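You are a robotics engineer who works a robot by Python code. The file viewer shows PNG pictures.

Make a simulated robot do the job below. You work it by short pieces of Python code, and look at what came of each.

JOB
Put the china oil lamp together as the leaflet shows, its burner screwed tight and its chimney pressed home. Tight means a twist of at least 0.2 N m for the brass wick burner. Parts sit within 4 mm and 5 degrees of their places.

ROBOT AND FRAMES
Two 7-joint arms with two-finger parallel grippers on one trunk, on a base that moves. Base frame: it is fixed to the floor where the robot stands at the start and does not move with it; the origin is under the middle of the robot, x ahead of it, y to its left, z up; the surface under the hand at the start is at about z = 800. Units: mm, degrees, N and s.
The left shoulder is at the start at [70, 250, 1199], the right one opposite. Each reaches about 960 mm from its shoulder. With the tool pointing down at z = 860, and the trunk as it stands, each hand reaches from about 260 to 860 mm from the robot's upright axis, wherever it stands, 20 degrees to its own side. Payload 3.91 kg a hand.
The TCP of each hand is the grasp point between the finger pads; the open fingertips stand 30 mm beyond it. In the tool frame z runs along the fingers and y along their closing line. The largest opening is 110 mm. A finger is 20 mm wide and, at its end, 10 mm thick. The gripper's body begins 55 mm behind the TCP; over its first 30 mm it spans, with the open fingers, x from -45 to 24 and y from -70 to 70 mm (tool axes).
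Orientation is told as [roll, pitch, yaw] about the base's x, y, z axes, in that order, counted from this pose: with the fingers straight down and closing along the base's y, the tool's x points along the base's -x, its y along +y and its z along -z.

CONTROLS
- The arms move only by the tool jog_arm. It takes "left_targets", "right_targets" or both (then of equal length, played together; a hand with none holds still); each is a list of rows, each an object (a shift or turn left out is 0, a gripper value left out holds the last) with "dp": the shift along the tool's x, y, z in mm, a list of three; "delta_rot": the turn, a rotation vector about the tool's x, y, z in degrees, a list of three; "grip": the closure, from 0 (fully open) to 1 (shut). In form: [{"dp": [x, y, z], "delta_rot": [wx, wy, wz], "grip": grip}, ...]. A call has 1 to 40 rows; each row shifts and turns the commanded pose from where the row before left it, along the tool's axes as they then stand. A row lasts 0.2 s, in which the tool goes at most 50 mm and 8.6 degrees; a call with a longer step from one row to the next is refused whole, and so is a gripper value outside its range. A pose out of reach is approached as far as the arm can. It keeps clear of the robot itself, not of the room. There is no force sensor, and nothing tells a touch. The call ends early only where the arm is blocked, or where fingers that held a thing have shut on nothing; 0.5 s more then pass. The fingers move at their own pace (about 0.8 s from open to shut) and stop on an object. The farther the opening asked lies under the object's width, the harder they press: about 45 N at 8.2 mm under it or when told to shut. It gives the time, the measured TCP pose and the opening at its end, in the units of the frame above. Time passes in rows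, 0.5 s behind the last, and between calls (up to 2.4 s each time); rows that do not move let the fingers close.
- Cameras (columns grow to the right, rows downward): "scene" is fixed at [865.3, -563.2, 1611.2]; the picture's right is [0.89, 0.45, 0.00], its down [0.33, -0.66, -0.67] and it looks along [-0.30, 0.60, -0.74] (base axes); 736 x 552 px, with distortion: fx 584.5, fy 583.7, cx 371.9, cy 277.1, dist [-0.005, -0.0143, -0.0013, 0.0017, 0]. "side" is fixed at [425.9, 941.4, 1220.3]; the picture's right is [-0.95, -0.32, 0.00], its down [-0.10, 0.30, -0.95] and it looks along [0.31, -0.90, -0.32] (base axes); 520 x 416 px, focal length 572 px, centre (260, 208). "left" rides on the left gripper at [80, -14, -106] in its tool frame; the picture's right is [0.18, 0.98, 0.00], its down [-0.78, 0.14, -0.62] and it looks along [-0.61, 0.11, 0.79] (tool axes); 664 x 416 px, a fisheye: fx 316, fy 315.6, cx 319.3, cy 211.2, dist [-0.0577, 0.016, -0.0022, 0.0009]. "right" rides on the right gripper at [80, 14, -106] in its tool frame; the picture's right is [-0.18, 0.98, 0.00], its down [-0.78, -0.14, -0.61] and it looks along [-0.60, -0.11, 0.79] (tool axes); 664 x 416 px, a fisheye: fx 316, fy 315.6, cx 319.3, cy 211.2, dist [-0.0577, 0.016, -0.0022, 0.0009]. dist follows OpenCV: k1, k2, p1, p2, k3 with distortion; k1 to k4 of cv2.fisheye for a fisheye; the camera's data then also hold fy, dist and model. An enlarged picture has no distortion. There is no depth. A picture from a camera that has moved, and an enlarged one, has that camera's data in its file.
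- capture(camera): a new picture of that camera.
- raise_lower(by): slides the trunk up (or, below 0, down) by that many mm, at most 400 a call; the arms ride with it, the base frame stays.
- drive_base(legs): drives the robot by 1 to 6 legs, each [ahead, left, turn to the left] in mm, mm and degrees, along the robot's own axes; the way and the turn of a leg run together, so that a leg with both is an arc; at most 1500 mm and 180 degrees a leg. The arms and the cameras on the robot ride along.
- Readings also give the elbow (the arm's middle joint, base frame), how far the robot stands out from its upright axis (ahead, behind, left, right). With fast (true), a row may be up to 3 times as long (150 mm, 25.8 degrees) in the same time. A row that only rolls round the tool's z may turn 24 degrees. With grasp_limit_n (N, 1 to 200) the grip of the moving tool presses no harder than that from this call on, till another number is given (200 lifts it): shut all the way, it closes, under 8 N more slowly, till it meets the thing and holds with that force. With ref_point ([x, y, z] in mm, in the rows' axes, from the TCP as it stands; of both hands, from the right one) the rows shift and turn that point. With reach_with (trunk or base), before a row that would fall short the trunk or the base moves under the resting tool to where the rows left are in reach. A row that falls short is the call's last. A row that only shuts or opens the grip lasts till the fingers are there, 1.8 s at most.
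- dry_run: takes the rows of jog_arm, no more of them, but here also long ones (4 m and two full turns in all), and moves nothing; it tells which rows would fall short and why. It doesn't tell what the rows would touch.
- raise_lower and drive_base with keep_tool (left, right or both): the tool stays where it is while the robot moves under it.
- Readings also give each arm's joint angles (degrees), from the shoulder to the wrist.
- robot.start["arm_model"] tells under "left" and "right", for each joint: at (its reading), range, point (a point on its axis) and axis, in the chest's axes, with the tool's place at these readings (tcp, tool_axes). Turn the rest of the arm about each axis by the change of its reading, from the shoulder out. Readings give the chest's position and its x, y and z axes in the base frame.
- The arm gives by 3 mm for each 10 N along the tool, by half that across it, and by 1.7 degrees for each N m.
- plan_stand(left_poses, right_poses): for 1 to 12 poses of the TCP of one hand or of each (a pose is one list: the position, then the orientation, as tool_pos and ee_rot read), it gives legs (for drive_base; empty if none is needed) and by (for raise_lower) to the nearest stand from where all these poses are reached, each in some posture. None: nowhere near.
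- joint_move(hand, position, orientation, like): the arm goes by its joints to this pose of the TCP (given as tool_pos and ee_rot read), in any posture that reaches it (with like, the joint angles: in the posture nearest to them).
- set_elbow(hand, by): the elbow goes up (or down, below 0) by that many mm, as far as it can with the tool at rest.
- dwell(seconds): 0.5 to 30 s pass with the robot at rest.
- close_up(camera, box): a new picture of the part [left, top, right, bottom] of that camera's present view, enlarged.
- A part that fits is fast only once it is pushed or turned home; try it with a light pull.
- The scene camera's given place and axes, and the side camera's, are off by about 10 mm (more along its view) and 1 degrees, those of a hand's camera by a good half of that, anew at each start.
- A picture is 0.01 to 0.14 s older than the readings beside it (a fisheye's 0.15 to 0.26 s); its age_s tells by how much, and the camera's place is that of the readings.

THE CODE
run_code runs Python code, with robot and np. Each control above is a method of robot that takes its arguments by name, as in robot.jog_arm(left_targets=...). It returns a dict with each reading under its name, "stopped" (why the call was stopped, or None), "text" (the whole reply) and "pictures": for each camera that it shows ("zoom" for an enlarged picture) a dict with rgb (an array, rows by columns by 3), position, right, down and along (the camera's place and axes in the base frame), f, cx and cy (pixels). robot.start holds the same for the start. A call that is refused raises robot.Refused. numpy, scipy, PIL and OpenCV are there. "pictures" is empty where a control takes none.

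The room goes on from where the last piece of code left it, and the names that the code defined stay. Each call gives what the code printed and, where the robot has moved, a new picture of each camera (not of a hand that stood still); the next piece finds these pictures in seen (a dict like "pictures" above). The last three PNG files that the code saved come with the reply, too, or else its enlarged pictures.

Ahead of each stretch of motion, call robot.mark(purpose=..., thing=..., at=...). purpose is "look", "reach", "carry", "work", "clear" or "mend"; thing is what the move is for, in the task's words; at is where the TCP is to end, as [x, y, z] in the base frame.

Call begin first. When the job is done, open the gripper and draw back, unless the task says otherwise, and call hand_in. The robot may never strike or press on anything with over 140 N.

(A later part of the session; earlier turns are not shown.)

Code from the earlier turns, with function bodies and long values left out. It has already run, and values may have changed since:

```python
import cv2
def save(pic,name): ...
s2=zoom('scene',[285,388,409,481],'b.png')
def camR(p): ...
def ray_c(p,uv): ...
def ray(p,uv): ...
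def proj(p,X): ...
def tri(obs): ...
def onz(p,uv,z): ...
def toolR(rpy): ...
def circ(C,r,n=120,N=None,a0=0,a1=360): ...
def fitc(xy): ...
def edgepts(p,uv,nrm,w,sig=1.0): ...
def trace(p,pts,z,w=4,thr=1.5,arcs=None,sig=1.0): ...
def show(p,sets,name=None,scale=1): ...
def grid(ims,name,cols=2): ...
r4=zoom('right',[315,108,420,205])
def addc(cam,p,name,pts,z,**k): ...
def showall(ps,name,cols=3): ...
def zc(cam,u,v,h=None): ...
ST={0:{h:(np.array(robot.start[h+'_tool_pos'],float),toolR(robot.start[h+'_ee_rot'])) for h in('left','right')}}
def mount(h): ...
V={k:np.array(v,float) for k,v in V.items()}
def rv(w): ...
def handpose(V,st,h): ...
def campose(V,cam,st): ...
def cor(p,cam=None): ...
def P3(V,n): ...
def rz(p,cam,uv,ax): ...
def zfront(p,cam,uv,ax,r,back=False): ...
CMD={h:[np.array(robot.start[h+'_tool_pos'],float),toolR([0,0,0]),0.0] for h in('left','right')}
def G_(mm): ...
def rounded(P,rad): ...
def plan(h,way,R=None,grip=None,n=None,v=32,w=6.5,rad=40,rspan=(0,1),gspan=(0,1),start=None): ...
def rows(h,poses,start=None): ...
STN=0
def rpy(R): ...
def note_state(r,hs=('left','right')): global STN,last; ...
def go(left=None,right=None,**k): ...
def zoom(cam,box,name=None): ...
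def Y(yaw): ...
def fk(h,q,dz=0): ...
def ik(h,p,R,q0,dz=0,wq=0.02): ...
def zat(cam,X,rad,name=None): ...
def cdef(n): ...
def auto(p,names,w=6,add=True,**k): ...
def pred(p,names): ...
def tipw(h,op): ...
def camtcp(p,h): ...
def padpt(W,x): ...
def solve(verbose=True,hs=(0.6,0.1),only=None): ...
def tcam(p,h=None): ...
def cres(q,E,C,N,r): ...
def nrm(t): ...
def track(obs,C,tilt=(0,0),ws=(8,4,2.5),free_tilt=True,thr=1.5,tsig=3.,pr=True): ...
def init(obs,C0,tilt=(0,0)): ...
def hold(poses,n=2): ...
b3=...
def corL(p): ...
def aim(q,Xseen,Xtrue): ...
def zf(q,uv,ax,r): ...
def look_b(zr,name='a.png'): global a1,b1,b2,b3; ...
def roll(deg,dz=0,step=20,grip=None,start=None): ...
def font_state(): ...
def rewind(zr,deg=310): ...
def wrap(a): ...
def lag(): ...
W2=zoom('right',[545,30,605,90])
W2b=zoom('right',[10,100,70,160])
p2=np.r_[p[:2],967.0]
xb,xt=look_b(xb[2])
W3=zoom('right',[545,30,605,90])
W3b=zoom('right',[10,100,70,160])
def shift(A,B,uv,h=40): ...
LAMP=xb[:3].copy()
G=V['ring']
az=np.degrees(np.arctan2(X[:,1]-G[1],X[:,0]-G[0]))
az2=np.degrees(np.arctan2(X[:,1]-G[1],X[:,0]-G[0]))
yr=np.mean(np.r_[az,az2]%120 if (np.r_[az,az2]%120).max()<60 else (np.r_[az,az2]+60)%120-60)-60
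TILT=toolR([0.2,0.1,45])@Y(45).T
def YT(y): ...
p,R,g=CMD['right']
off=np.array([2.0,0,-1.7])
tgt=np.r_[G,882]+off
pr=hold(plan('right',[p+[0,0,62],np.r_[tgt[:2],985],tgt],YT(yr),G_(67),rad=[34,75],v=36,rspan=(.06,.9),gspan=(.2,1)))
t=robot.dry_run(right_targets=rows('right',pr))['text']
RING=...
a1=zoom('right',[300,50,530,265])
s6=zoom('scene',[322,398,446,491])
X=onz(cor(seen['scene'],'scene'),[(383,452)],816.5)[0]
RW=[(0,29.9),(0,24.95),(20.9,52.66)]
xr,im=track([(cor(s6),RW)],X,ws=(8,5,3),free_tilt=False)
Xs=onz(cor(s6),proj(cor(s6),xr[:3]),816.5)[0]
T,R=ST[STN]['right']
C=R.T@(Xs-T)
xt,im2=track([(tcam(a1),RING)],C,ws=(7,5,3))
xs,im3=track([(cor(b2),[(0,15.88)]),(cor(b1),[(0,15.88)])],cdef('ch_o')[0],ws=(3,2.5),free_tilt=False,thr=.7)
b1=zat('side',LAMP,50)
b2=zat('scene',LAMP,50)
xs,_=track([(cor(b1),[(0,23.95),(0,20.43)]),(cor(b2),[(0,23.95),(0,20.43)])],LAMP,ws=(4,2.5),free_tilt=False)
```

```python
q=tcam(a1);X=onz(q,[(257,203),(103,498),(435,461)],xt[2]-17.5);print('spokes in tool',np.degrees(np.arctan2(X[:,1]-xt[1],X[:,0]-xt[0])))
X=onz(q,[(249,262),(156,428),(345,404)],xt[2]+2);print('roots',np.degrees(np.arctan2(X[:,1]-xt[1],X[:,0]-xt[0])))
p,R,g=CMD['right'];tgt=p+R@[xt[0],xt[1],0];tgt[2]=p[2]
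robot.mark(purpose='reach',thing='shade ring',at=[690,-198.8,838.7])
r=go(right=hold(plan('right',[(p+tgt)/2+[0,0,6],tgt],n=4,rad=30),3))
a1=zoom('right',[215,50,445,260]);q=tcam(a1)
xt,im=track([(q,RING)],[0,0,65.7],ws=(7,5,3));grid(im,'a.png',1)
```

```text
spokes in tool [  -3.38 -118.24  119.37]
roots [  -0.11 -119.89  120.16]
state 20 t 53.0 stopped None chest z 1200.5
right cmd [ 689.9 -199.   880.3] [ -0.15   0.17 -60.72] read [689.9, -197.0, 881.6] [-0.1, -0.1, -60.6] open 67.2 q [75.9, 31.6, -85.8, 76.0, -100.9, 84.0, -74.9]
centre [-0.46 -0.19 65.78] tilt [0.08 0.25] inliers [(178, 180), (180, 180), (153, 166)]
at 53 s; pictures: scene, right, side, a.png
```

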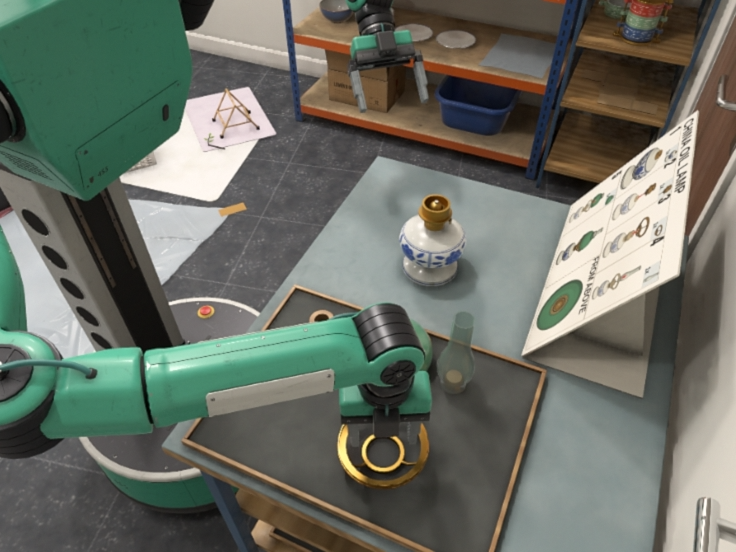

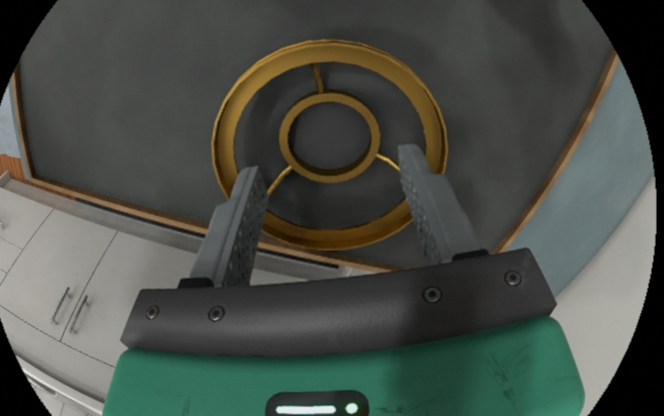

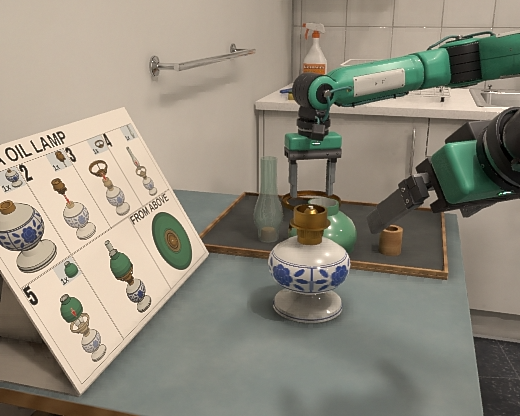

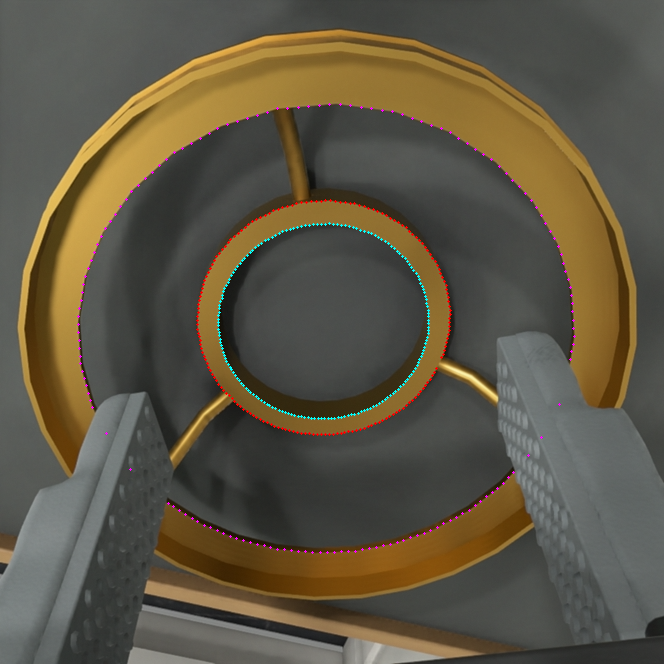

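```python
p,R,g=CMD['right'];tgt=p+R@[xt[0]+.2,xt[1]+.15,0];tgt[2]=p[2]-(xt[2]-22.8)
robot.mark(purpose='reach',thing='shade ring',at=[690,-198.8,839])
r=go(right=hold(plan('right',[tgt],n=5),2))
a1=zoom('right',[200,60,460,280]);xt,im=track([(tcam(a1),RING)],[-.2,-.15,22.8],ws=(7,5,3))
if not r['stopped'] and np.linalg.norm(xt[:2])<1.3 and abs(xt[2]-22.8)<1.2 and abs(xt[3:]).max()<1:
    p,R,g=CMD['right']
    r=go(right=[(p,R,1.0)]*2,grasp_limit_n=30)
    a1=zoom('right',[200,60,460,280]);xt,im2=track([(tcam(a1),RING)],xt[:3],ws=(7,5,3));im+=im2
grid(im,'a.png')
```

```text
state 21 t 54.5 stopped None chest z 1200.5
right cmd [ 689.99 -199.25  837.32] [ -0.15   0.17 -60.72] read [690.4, -198.3, 838.8] [-0.1, -0.1, -60.6] open 67.2 q [72.8, 30.4, -86.9, 73.3, -102.7, 80.4, -75.9]
centre [ 0.01 -0.32 23.01] tilt [0.09 0.19] inliers [(177, 180), (180, 180), (127, 148)]
state 22 t 55.5 stopped None chest z 1200.4
right cmd [ 689.99 -199.25  837.32] [ -0.15   0.17 -60.72] read [690.5, -198.3, 839.0] [-0.4, -0.1, -60.4] open 58.8 q [72.9, 30.4, -87.0, 73.2, -102.6, 80.6, -76.0]
centre [-0.62 -0.22 22.7 ] tilt [0.09 0.25] inliers [(174, 180), (180, 180), (121, 143)]
at 56 s; pictures: scene, right, side, a.png
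```

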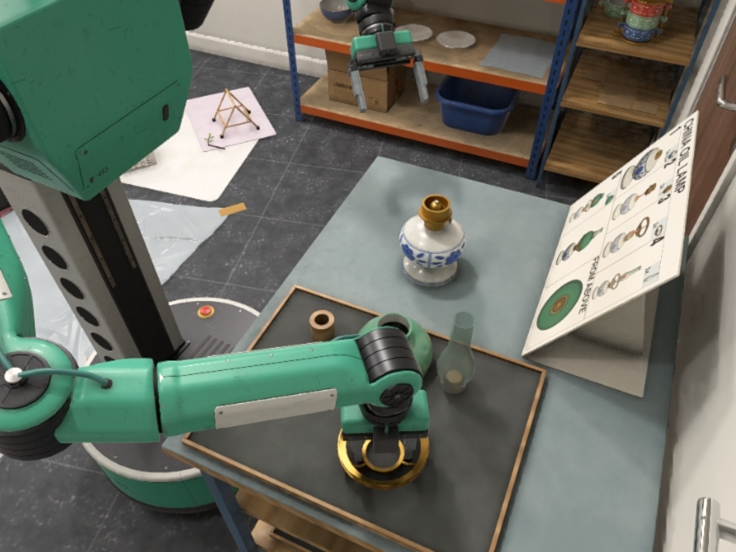

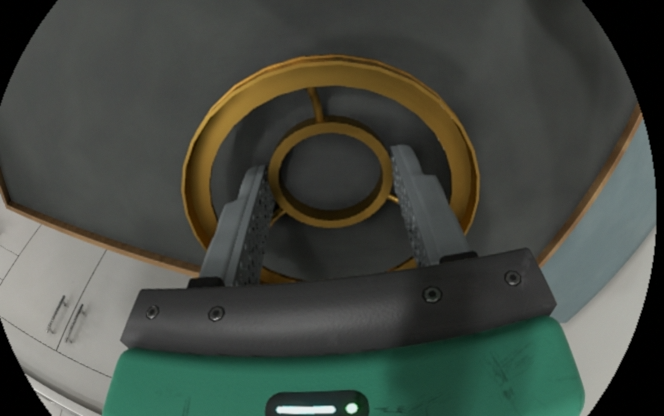

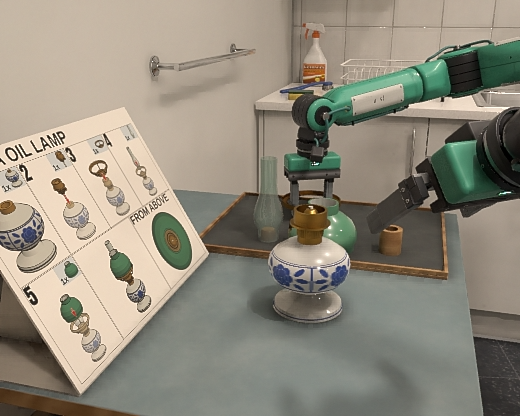

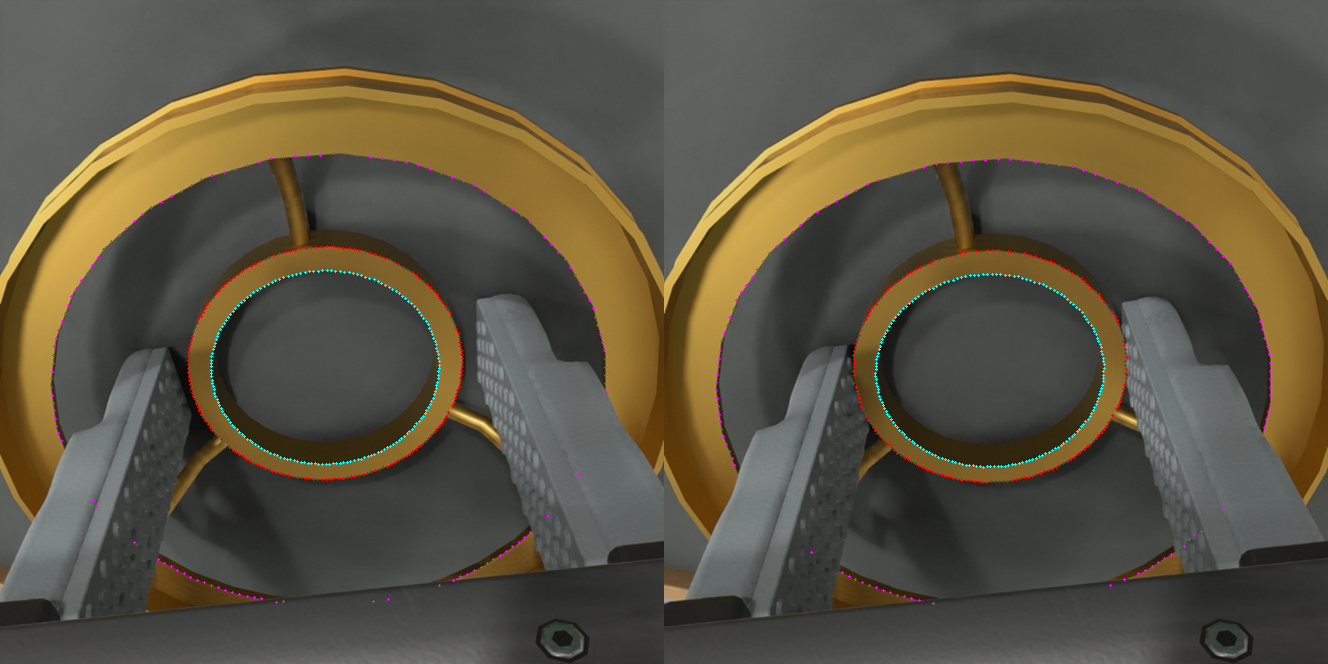

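```python
p,R,g=CMD['right'];off=np.array([2.05,0,-1.7])
tgt=np.r_[LAMP[:2],LAMP[2]+10+31.7]+off-np.r_[(R@[xt[0],xt[1],0])[:2],0]
pr=hold(plan('right',[[686,-199,1030],np.r_[tgt[:2],1032],tgt],rad=[95,34],v=36),3)
print(np.array([q[0] for q in pr]).round(0).tolist())
t=robot.dry_run(right_targets=rows('right',pr))['text'];print(len(pr),t)
def look_r(dz):
    global a1,b1,b2,b3
    a1=zoom('right',[200,60,460,280]);xt_,im=track([(tcam(a1),RING)],xt[:3],ws=(7,5,3))
    b1=zat('side',LAMP+[0,0,dz],58);b2=zat('scene',LAMP+[0,0,dz],70);b3=zat('left',LAMP+[0,0,dz],66)
    xw,im2=track([(cor(b1),RW[:2]),(cor(b2),RW)],LAMP+[0,0,dz],ws=(6,4,2.5),free_tilt=False)
    grid(im2+im+[b3['rgb'][::-1,::-1]],'a.png');return xt_,xw
if 'every row' in t:
    robot.mark(purpose='carry',thing='shade ring',at=[600,185.5,969])
    r=go(right=pr)
    xt,xw=look_r(19)
    a2=zoom('right',[265,100,395,230])
    xk,im=track([(tcam(a2),[(0,23.95,(70,290)),(0,20.43,(60,300))])],[xt[0],xt[1],xt[2]+19],ws=(9,6,3),free_tilt=False);grid(im,'b.png',1)
```

```text
[[690.0, -199.0, 840.0], [690.0, -199.0, 850.0], [689.0, -199.0, 866.0], [689.0, -199.0, 888.0], [688.0, -199.0, 916.0], [687.0, -198.0, 950.0], [685.0, -190.0, 984.0], [680.0, -170.0, 1011.0], [673.0, -140.0, 1026.0], [666.0, -106.0, 1030.0], [658.0, -72.0, 1031.0], [651.0, -38.0, 1031.0], [644.0, -4.0, 1031.0], [636.0, 30.0, 1031.0], [629.0, 64.0, 1031.0], [621.0, 98.0, 1032.0], [614.0, 131.0, 1032.0], [608.0, 159.0, 1032.0], [604.0, 178.0, 1023.0], [602.0, 185.0, 1009.0], [602.0, 186.0, 1000.0], [602.0, 186.0, 996.0], [602.0, 186.0, 996.0], [602.0, 186.0, 996.0], [602.0, 186.0, 996.0]]
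25 every row is in reach
state 23 t 60.6 stopped None chest z 1200.5
right cmd [602.04 186.11 996.49] [ -0.15   0.17 -60.72] read [599.8, 187.2, 997.6] [0.0, 0.3, -60.6] open 58.8 q [85.6, -10.1, -85.0, 61.5, -96.4, 92.6, -48.2]
centre [-0.63 -0.25 22.71] tilt [0.06 0.2 ] inliers [(159, 180), (169, 178), (112, 139)]
centre [600.34 185.63 974.94] tilt [0. 0.] inliers [(93, 137), (102, 113), (148, 180), (176, 180), (110, 142)]
centre [-1.07 -0.56 41.  ] tilt [0. 0.] inliers [(102, 102), (121, 121)]
at 61 s; pictures: scene, right, side, a.png, b.png
```

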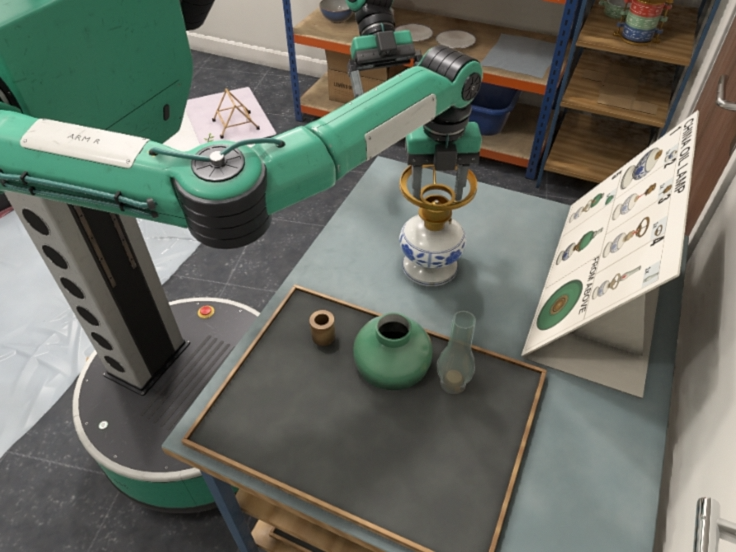

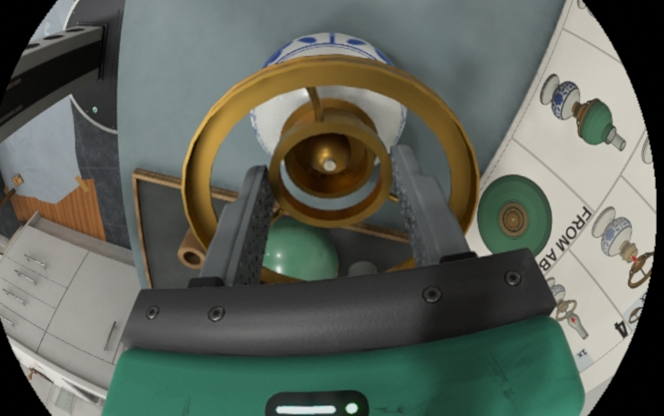

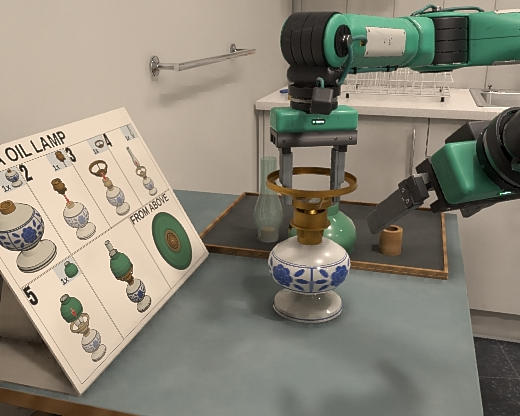

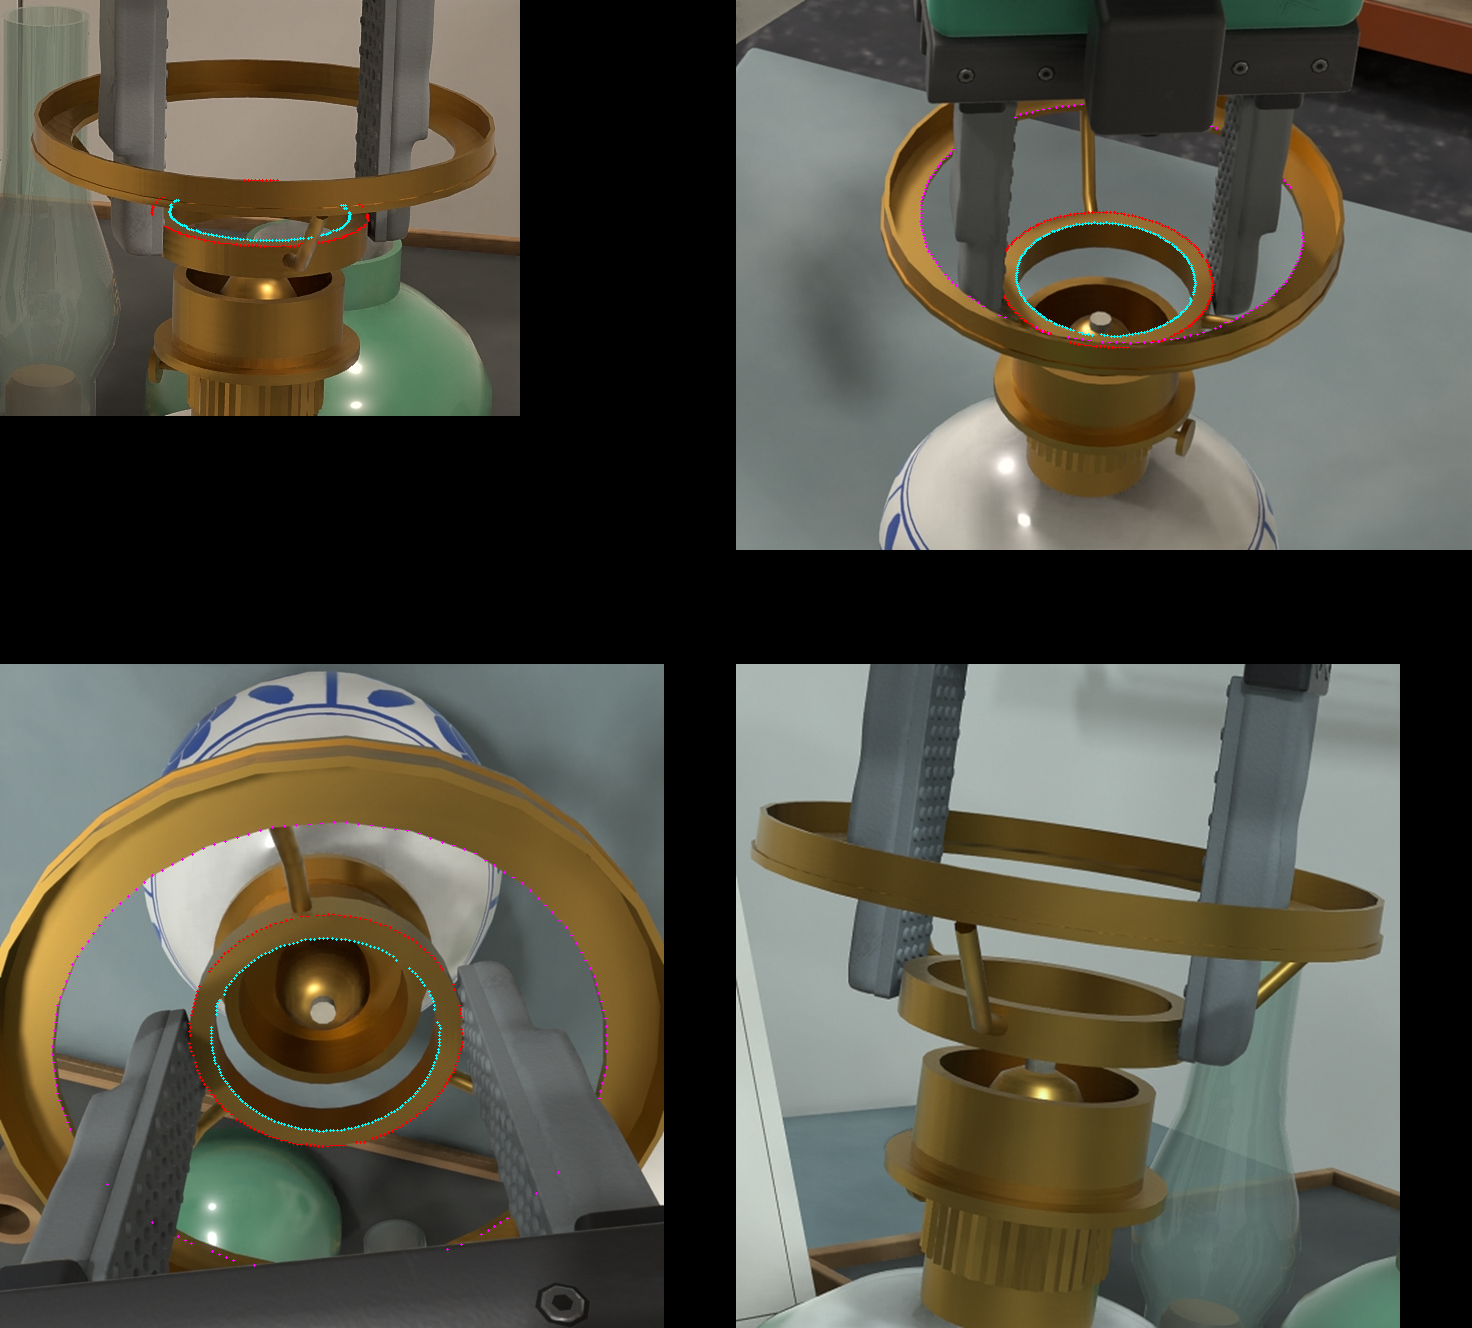

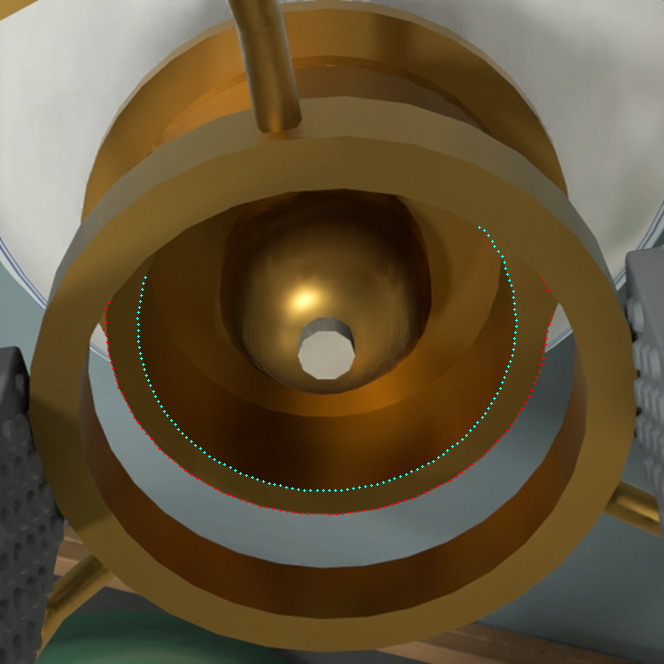

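```python
p,R,g=CMD['right'];d=np.array([-0.15,-0.35,0])
robot.mark(purpose='carry',thing='shade ring',at=[600,185.5,969.4])
r=go(right=hold([(p+d+[0,0,-z],R,g) for z in (2,6,10,15,20,24.5,27.5,29)],3))
xt,xw=look_r(-9.7)
```

```text
state 24 t 62.9 stopped None chest z 1200.5
right cmd [601.89 185.76 967.49] [ -0.15   0.17 -60.72] read [600.2, 186.6, 969.2] [0.0, 0.3, -60.6] open 58.8 q [83.6, -10.0, -86.6, 61.3, -97.6, 90.6, -48.3]
centre [-0.63 -0.24 22.79] tilt [0.09 0.22] inliers [(130, 167), (94, 121), (106, 139)]
centre [600.18 184.9  947.14] tilt [0. 0.] inliers [(80, 129), (74, 131), (98, 162), (106, 127), (109, 140)]
at 63 s; pictures: scene, right, side, a.png
```

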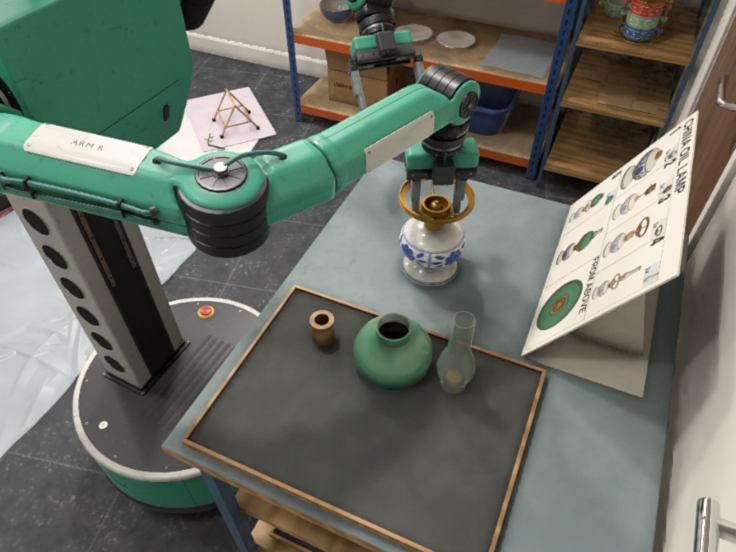

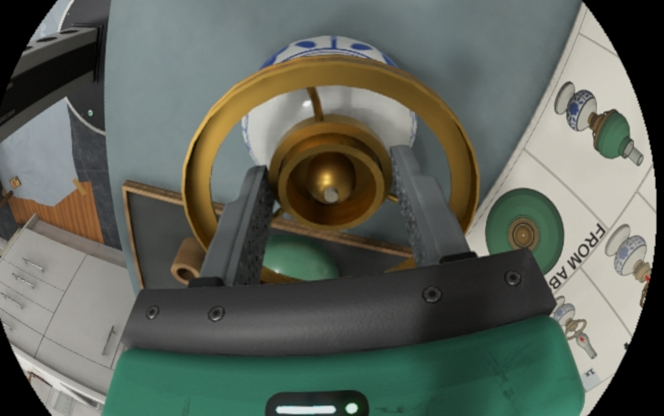

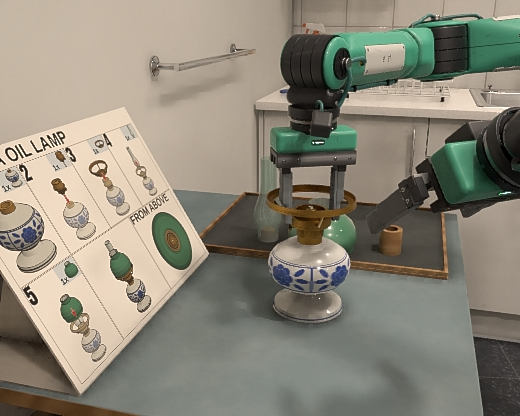

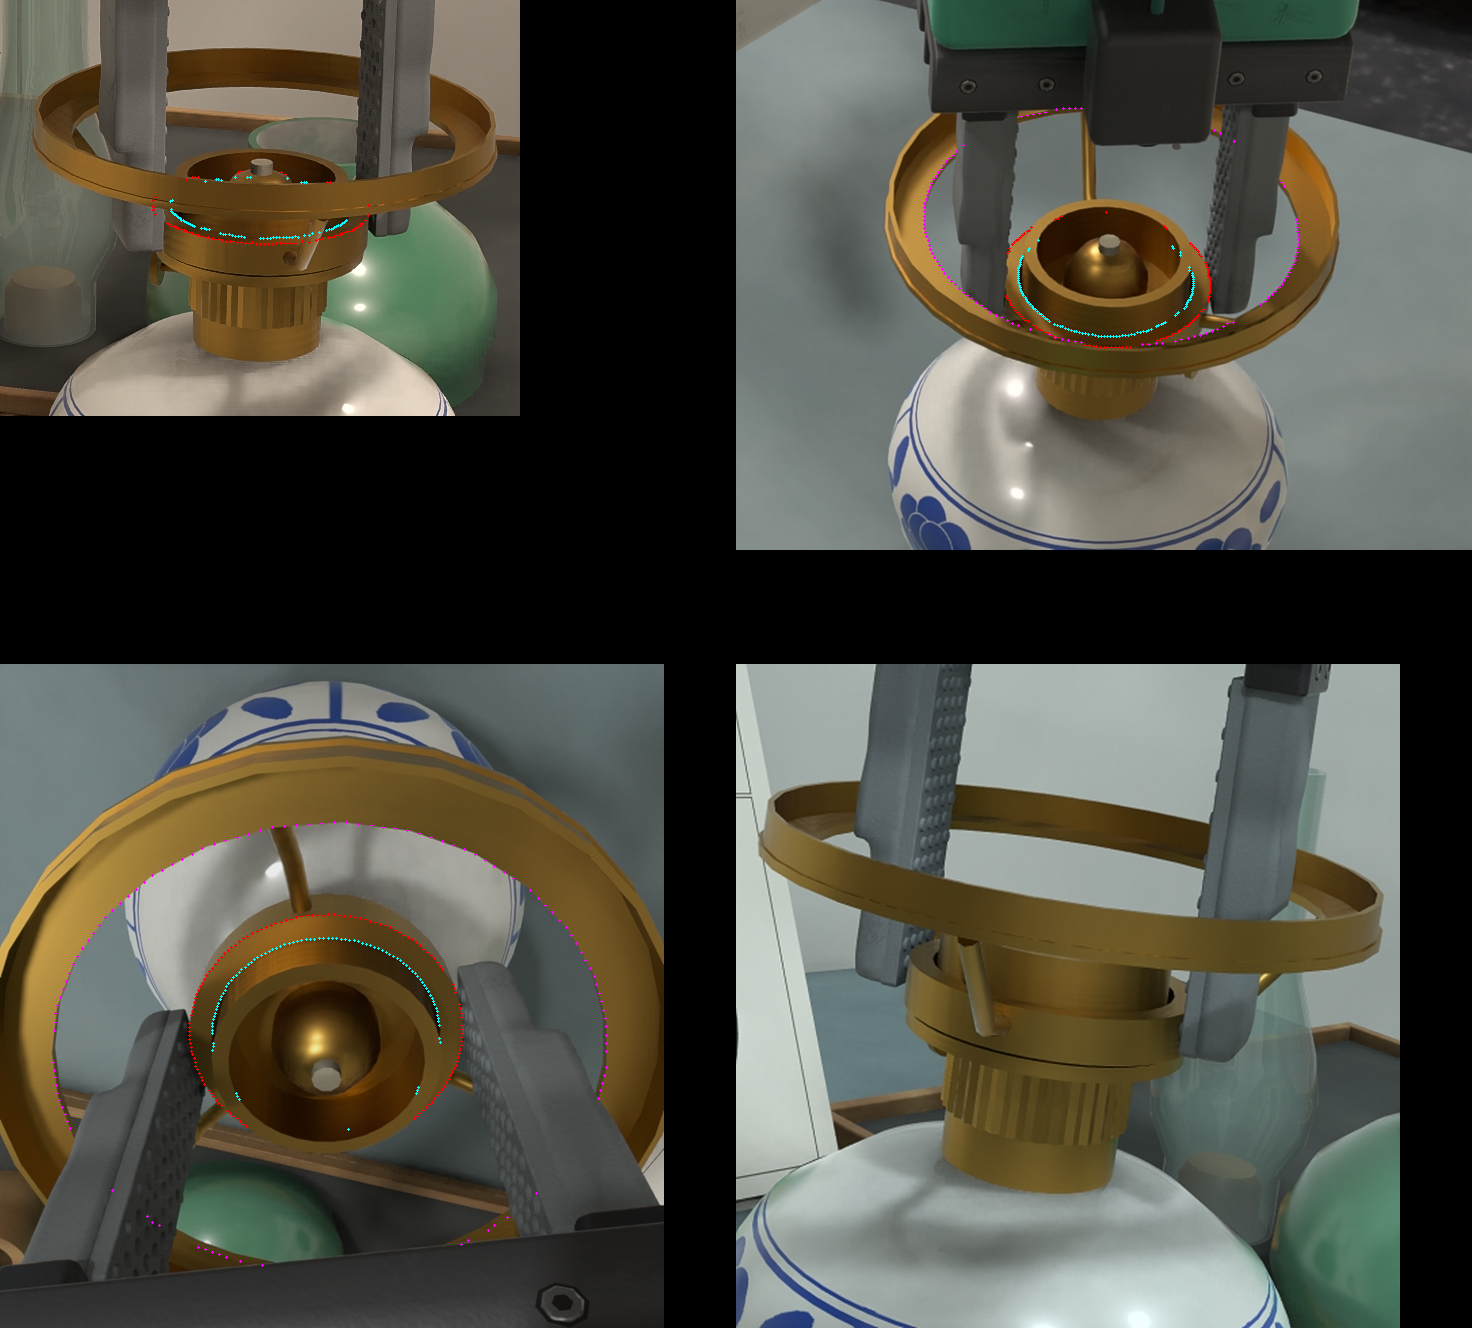

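```python
p,R,g=CMD['right'];p1=p+[0,0.3,-0.9]
robot.mark(purpose='clear',thing='shade ring',at=[600,185.5,1030])
r=go(right=[(p1,R,g),(p1,R,g),(p1,R,G_(67))])
CHM=cdef('ch_o')[0]
tgt=np.r_[CHM[:2],1010]+[0.5,-0.3,-1.7]
pr=hold(plan('right',[p1+[0,0,90],np.r_[tgt[:2],1050],tgt],grip=G_(56),rad=[42,42],v=34,gspan=(.4,1)),3)
t=robot.dry_run(right_targets=rows('right',pr))['text'];print(len(pr),t)
if 'every row' in t and r['right_opening']>65:
    robot.mark(purpose='reach',thing='chimney',at=[735.3,-41,940])
    r=go(right=pr)
    b1=zat('side',LAMP,58);b2=zat('scene',LAMP,70);b3=zat('left',LAMP-[0,0,10],66)
    xw,im2=track([(cor(b1),RW),(cor(b2),RW)],LAMP+[0,0,-10],ws=(4,2.5))
    xs,_=track([(cor(b1),[(0,23.95),(0,20.43)]),(cor(b2),[(0,23.95),(0,20.43)])],LAMP,ws=(3,2.5),free_tilt=False)
    a1=zoom('right',[275,105,385,215]);T,R=ST[STN]['right'];C=R.T@(CHM-T);print(C)
    grid(im2+[b3['rgb'][::-1,::-1],show(a1,[proj(tcam(a1),circ(C,15.88,60))])],'a.png')
```

```text
state 25 t 63.8 stopped None chest z 1200.5
right cmd [601.89 186.06 966.59] [ -0.15   0.17 -60.72] read [600.0, 186.1, 966.9] [-0.2, 0.2, -60.6] open 67.0 q [83.5, -10.1, -86.7, 61.1, -97.6, 90.6, -48.5]
18 every row is in reach
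state 26 t 67.5 stopped None chest z 1200.1
right cmd [ 735.82  -41.17 1008.3 ] [ -0.15   0.17 -60.72] read [735.6, -39.3, 1010.5] [-0.1, 0.3, -60.4] open 55.9 q [87.3, 10.1, -84.3, 57.9, -94.9, 92.9, -72.0]
centre [599.34 186.41 946.95] tilt [-0.06  0.06] inliers [(90, 128), (79, 133), (97, 120), (7, 20), (16, 23), (12, 24)]
centre [600.2  184.71 956.25] tilt [0. 0.] inliers [(106, 116), (115, 126), (20, 42), (16, 34)]
[-1.45 -0.94 43.29]
at 68 s; pictures: scene, right, side, a.png
```

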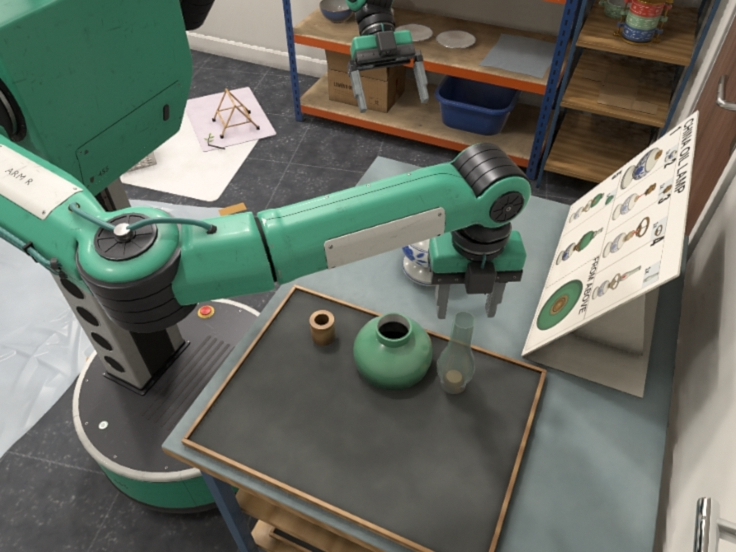

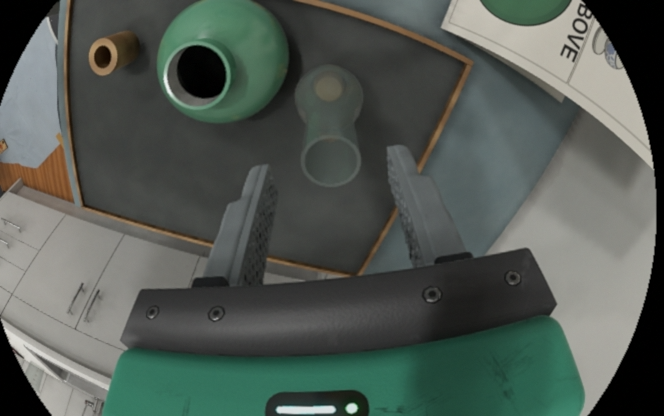

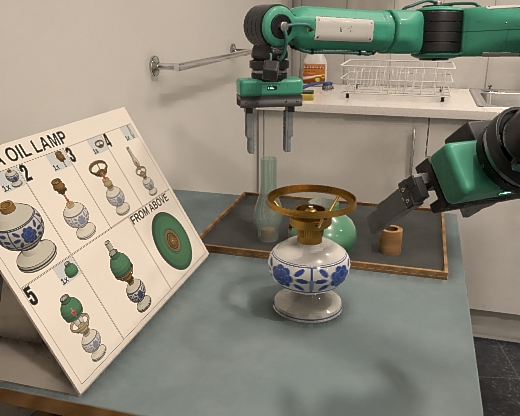

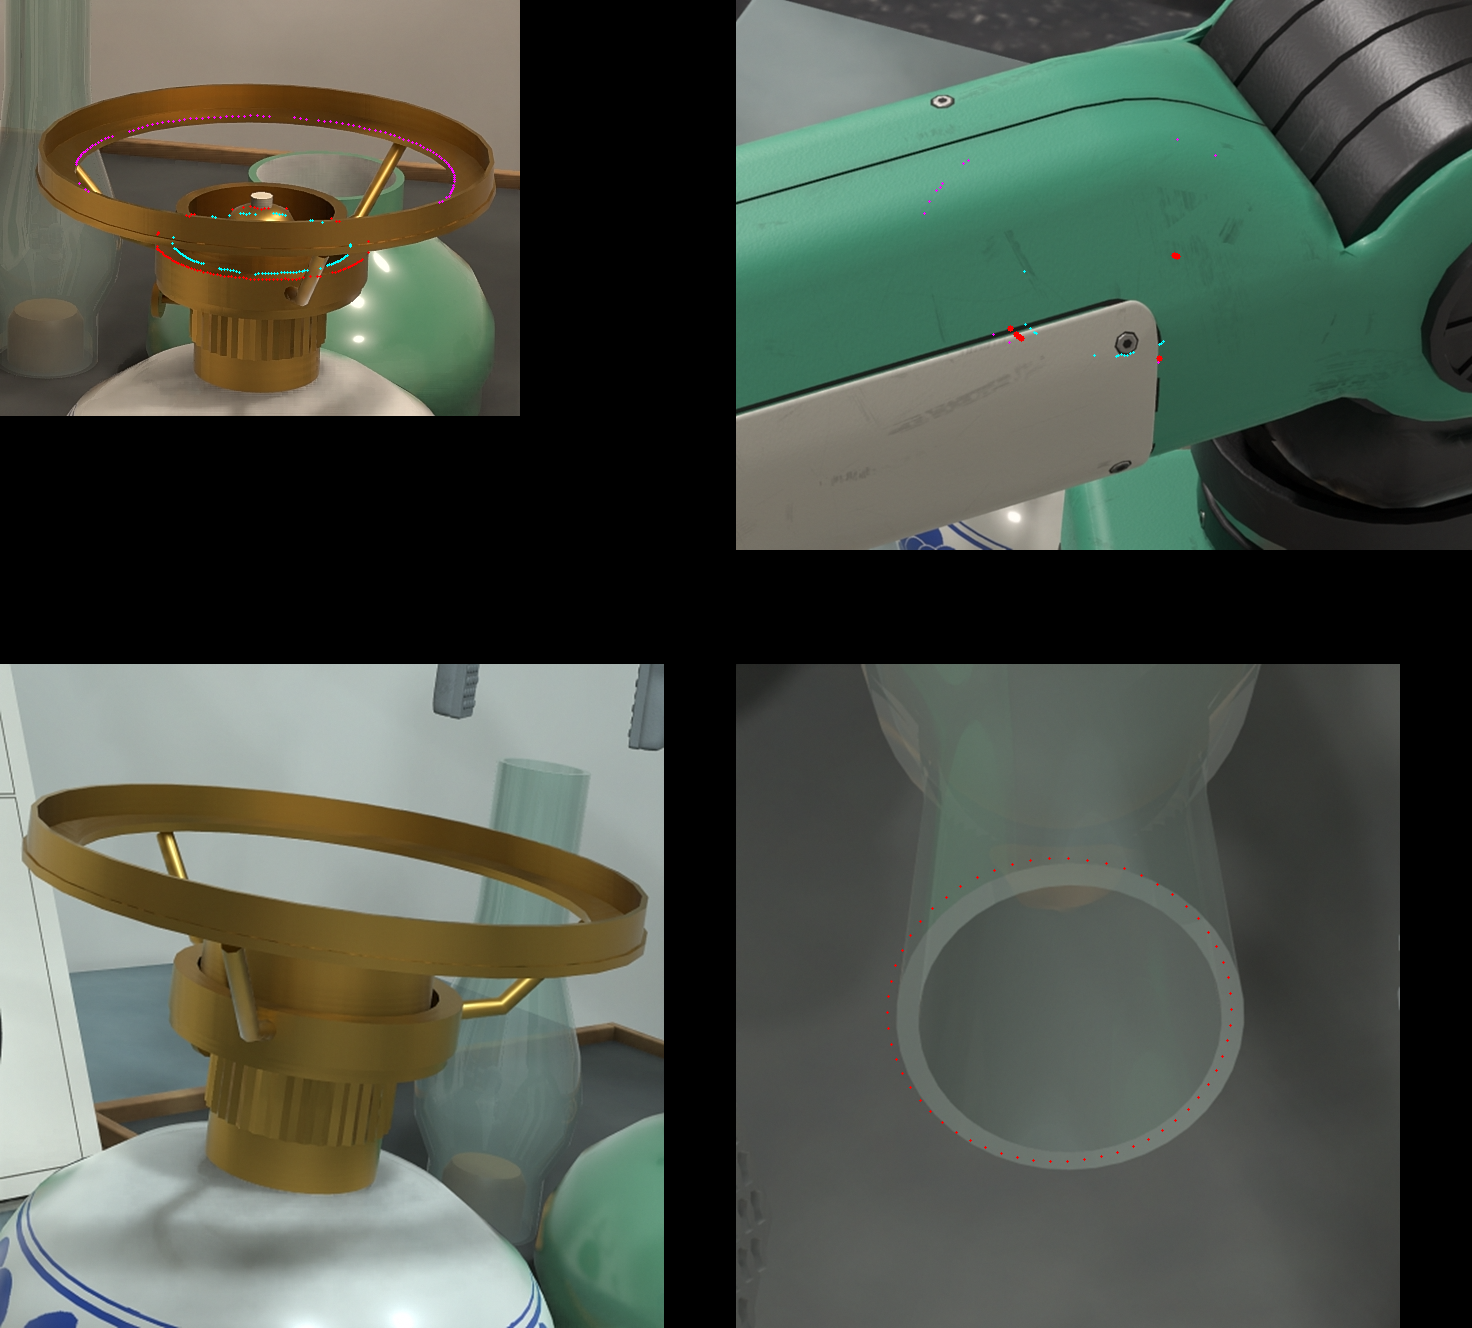

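```python
q=tcam(a1)
E,c,ro=trace(q,[(160,355),(508,350),(333,198),(335,506)],43.0,thr=.7);E2,c2,ri=trace(q,[(183,355),(485,352),(333,221),(335,489)],43.0,thr=.7);print(c,ro,c2,ri)
CHT=[(0,15.92),(0,15.92*ri/ro)]
xt,im=track([(q,CHT)],[*c,43],ws=(4,2.5),thr=.7)
a2=zoom('right',[290,55,370,125]);q2=tcam(a2)
xp,im2=track([(q2,[(0,12.0)])],[-1,0,183],ws=(14,8,4),thr=.7,free_tilt=False);print('peg top',onz(q2,proj(q2,xp[:3]),183))
grid(im+im2,'a.png')
p,R,g=CMD['right'];tgt=p+R@[xt[0]+.1,xt[1]+.2,0];tgt[2]=p[2]-(xt[2]+20)
robot.mark(purpose='reach',thing='chimney',at=[735.3,-41,947])
r=go(right=hold(plan('right',[np.r_[tgt[:2],p[2]-25],tgt],n=5,rad=15),3))
a1=zoom('right',[275,190,395,300]);xt,im3=track([(tcam(a1),CHT)],[0,-.2,-20],ws=(9,5,2.5),thr=.7)
grid(im+im2+im3,'a.png',3)
```

```text
[-2.15 -0.06] 16.058568663418615 [-2.15 -0.06] 14.001128592247994
centre [-1.51  0.01 41.88] tilt [-0.22  0.16] inliers [(180, 180), (180, 180)]
centre [ -2.94   0.34 183.95] tilt [0. 0.] inliers [(180, 180)]
peg top [[ -2.66   0.37 183.  ]]
state 27 t 69.2 stopped None chest z 1200.1
right cmd [736.7  -42.29 946.42] [ -0.15   0.17 -60.72] read [736.2, -40.9, 946.8] [-0.1, 0.3, -60.4] open 55.9 q [83.0, 9.9, -86.2, 57.0, -97.1, 88.2, -72.7]
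centre [  0.09   0.03 -19.14] tilt [-0.2   0.11] inliers [(179, 179), (180, 180)]
at 69 s; pictures: scene, right, side, a.png
```

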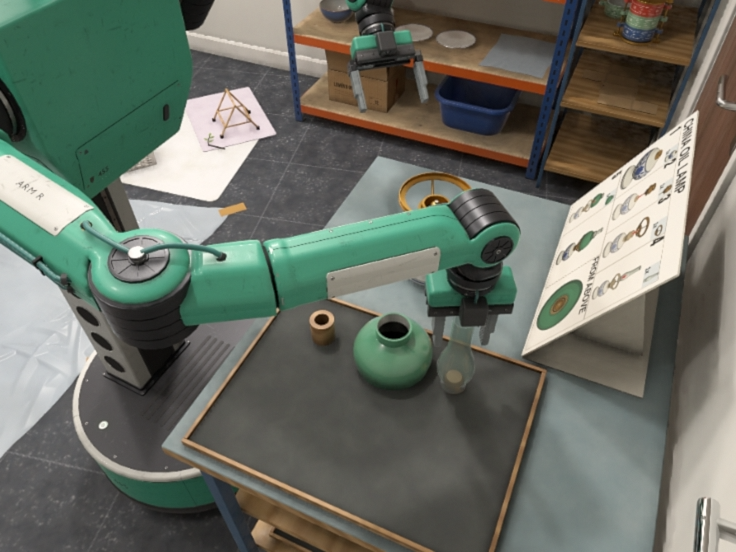

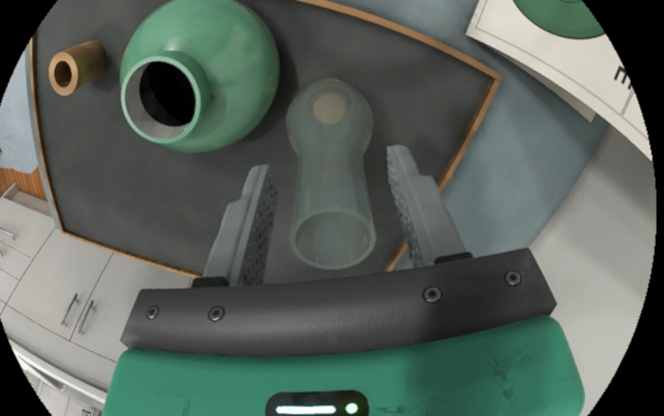

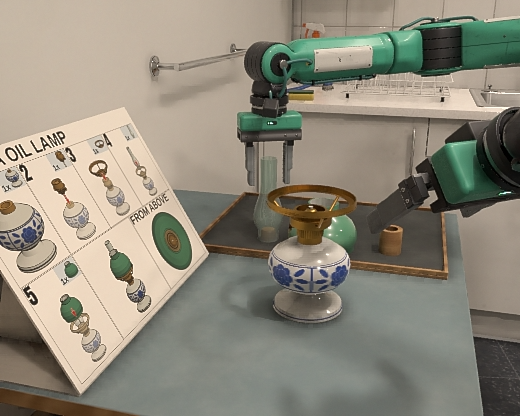

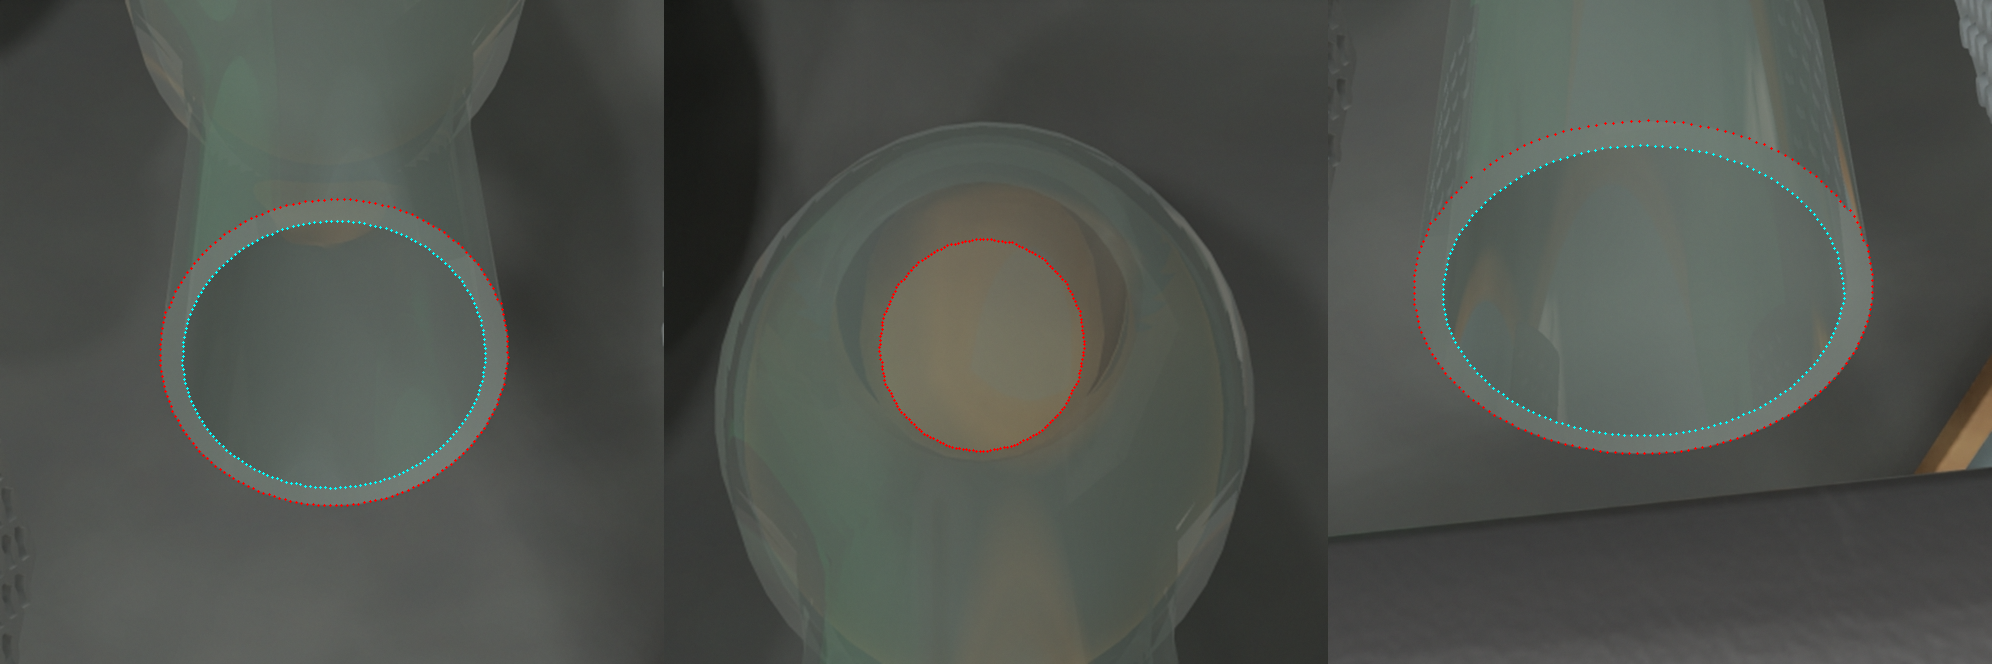

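```python
p,R,g=CMD['right']
r=go(right=[(p,R,1.0)]*2,grasp_limit_n=30)
a1=zoom('right',[275,190,395,300]);xt,im3=track([(tcam(a1),CHT)],xt[:3],ws=(9,5,2.5),thr=.7)
tgt=np.r_[LAMP[:2],968+140.5]+[2.0,0,-1.3]
pr=hold(plan('right',[np.r_[p[:2],1145],np.r_[tgt[:2],1145],tgt],rad=[90,36],v=34),3)
t=robot.dry_run(right_targets=rows('right',pr))['text'];print(len(pr),t)
if 'every row' in t and 29<r['right_opening']<35:
    robot.mark(purpose='carry',thing='chimney',at=[600,185.5,1080])
    r=go(right=pr)
    a1=zoom('right',[275,190,395,300]);xt,im3=track([(tcam(a1),CHT)],xt[:3],ws=(9,5,2.5),thr=.7)
    b1=zat('side',LAMP+[0,0,25],50);b2=zat('scene',LAMP+[0,0,25],60);b3=zat('left',LAMP+[0,0,25],42);a2=zoom('right',[285,65,375,145])
    up=lambda im,s=2:cv2.resize(im,None,fx=s,fy=s,interpolation=cv2.INTER_CUBIC)
    save(up(b1['rgb']),'a.png');save(up(b2['rgb']),'b.png');grid([b3['rgb'],a2['rgb']],'c.png')
```

```text
state 28 t 70.8 stopped None chest z 1200.2
right cmd [736.7  -42.29 946.42] [ -0.15   0.17 -60.72] read [736.6, -41.2, 946.7] [-0.3, 0.1, -60.5] open 33.5 q [83.0, 9.8, -86.2, 56.7, -97.1, 88.4, -72.8]
centre [  0.08  -0.38 -19.18] tilt [-0.04  0.27] inliers [(180, 180), (180, 180)]
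21 every row is in reach
state 29 t 75.1 stopped None chest z 1199.1
right cmd [ 602.1   185.46 1107.2 ] [ -0.15   0.17 -60.72] read [600.3, 185.5, 1109.5] [-0.2, 0.1, -60.5] open 33.5 q [95.4, -10.9, -80.7, 59.4, -89.5, 99.6, -48.8]
centre [  0.02  -0.39 -19.13] tilt [-0.1   0.26] inliers [(180, 180), (180, 180)]
at 75 s; pictures: scene, right, side, a.png, b.png, c.png
```

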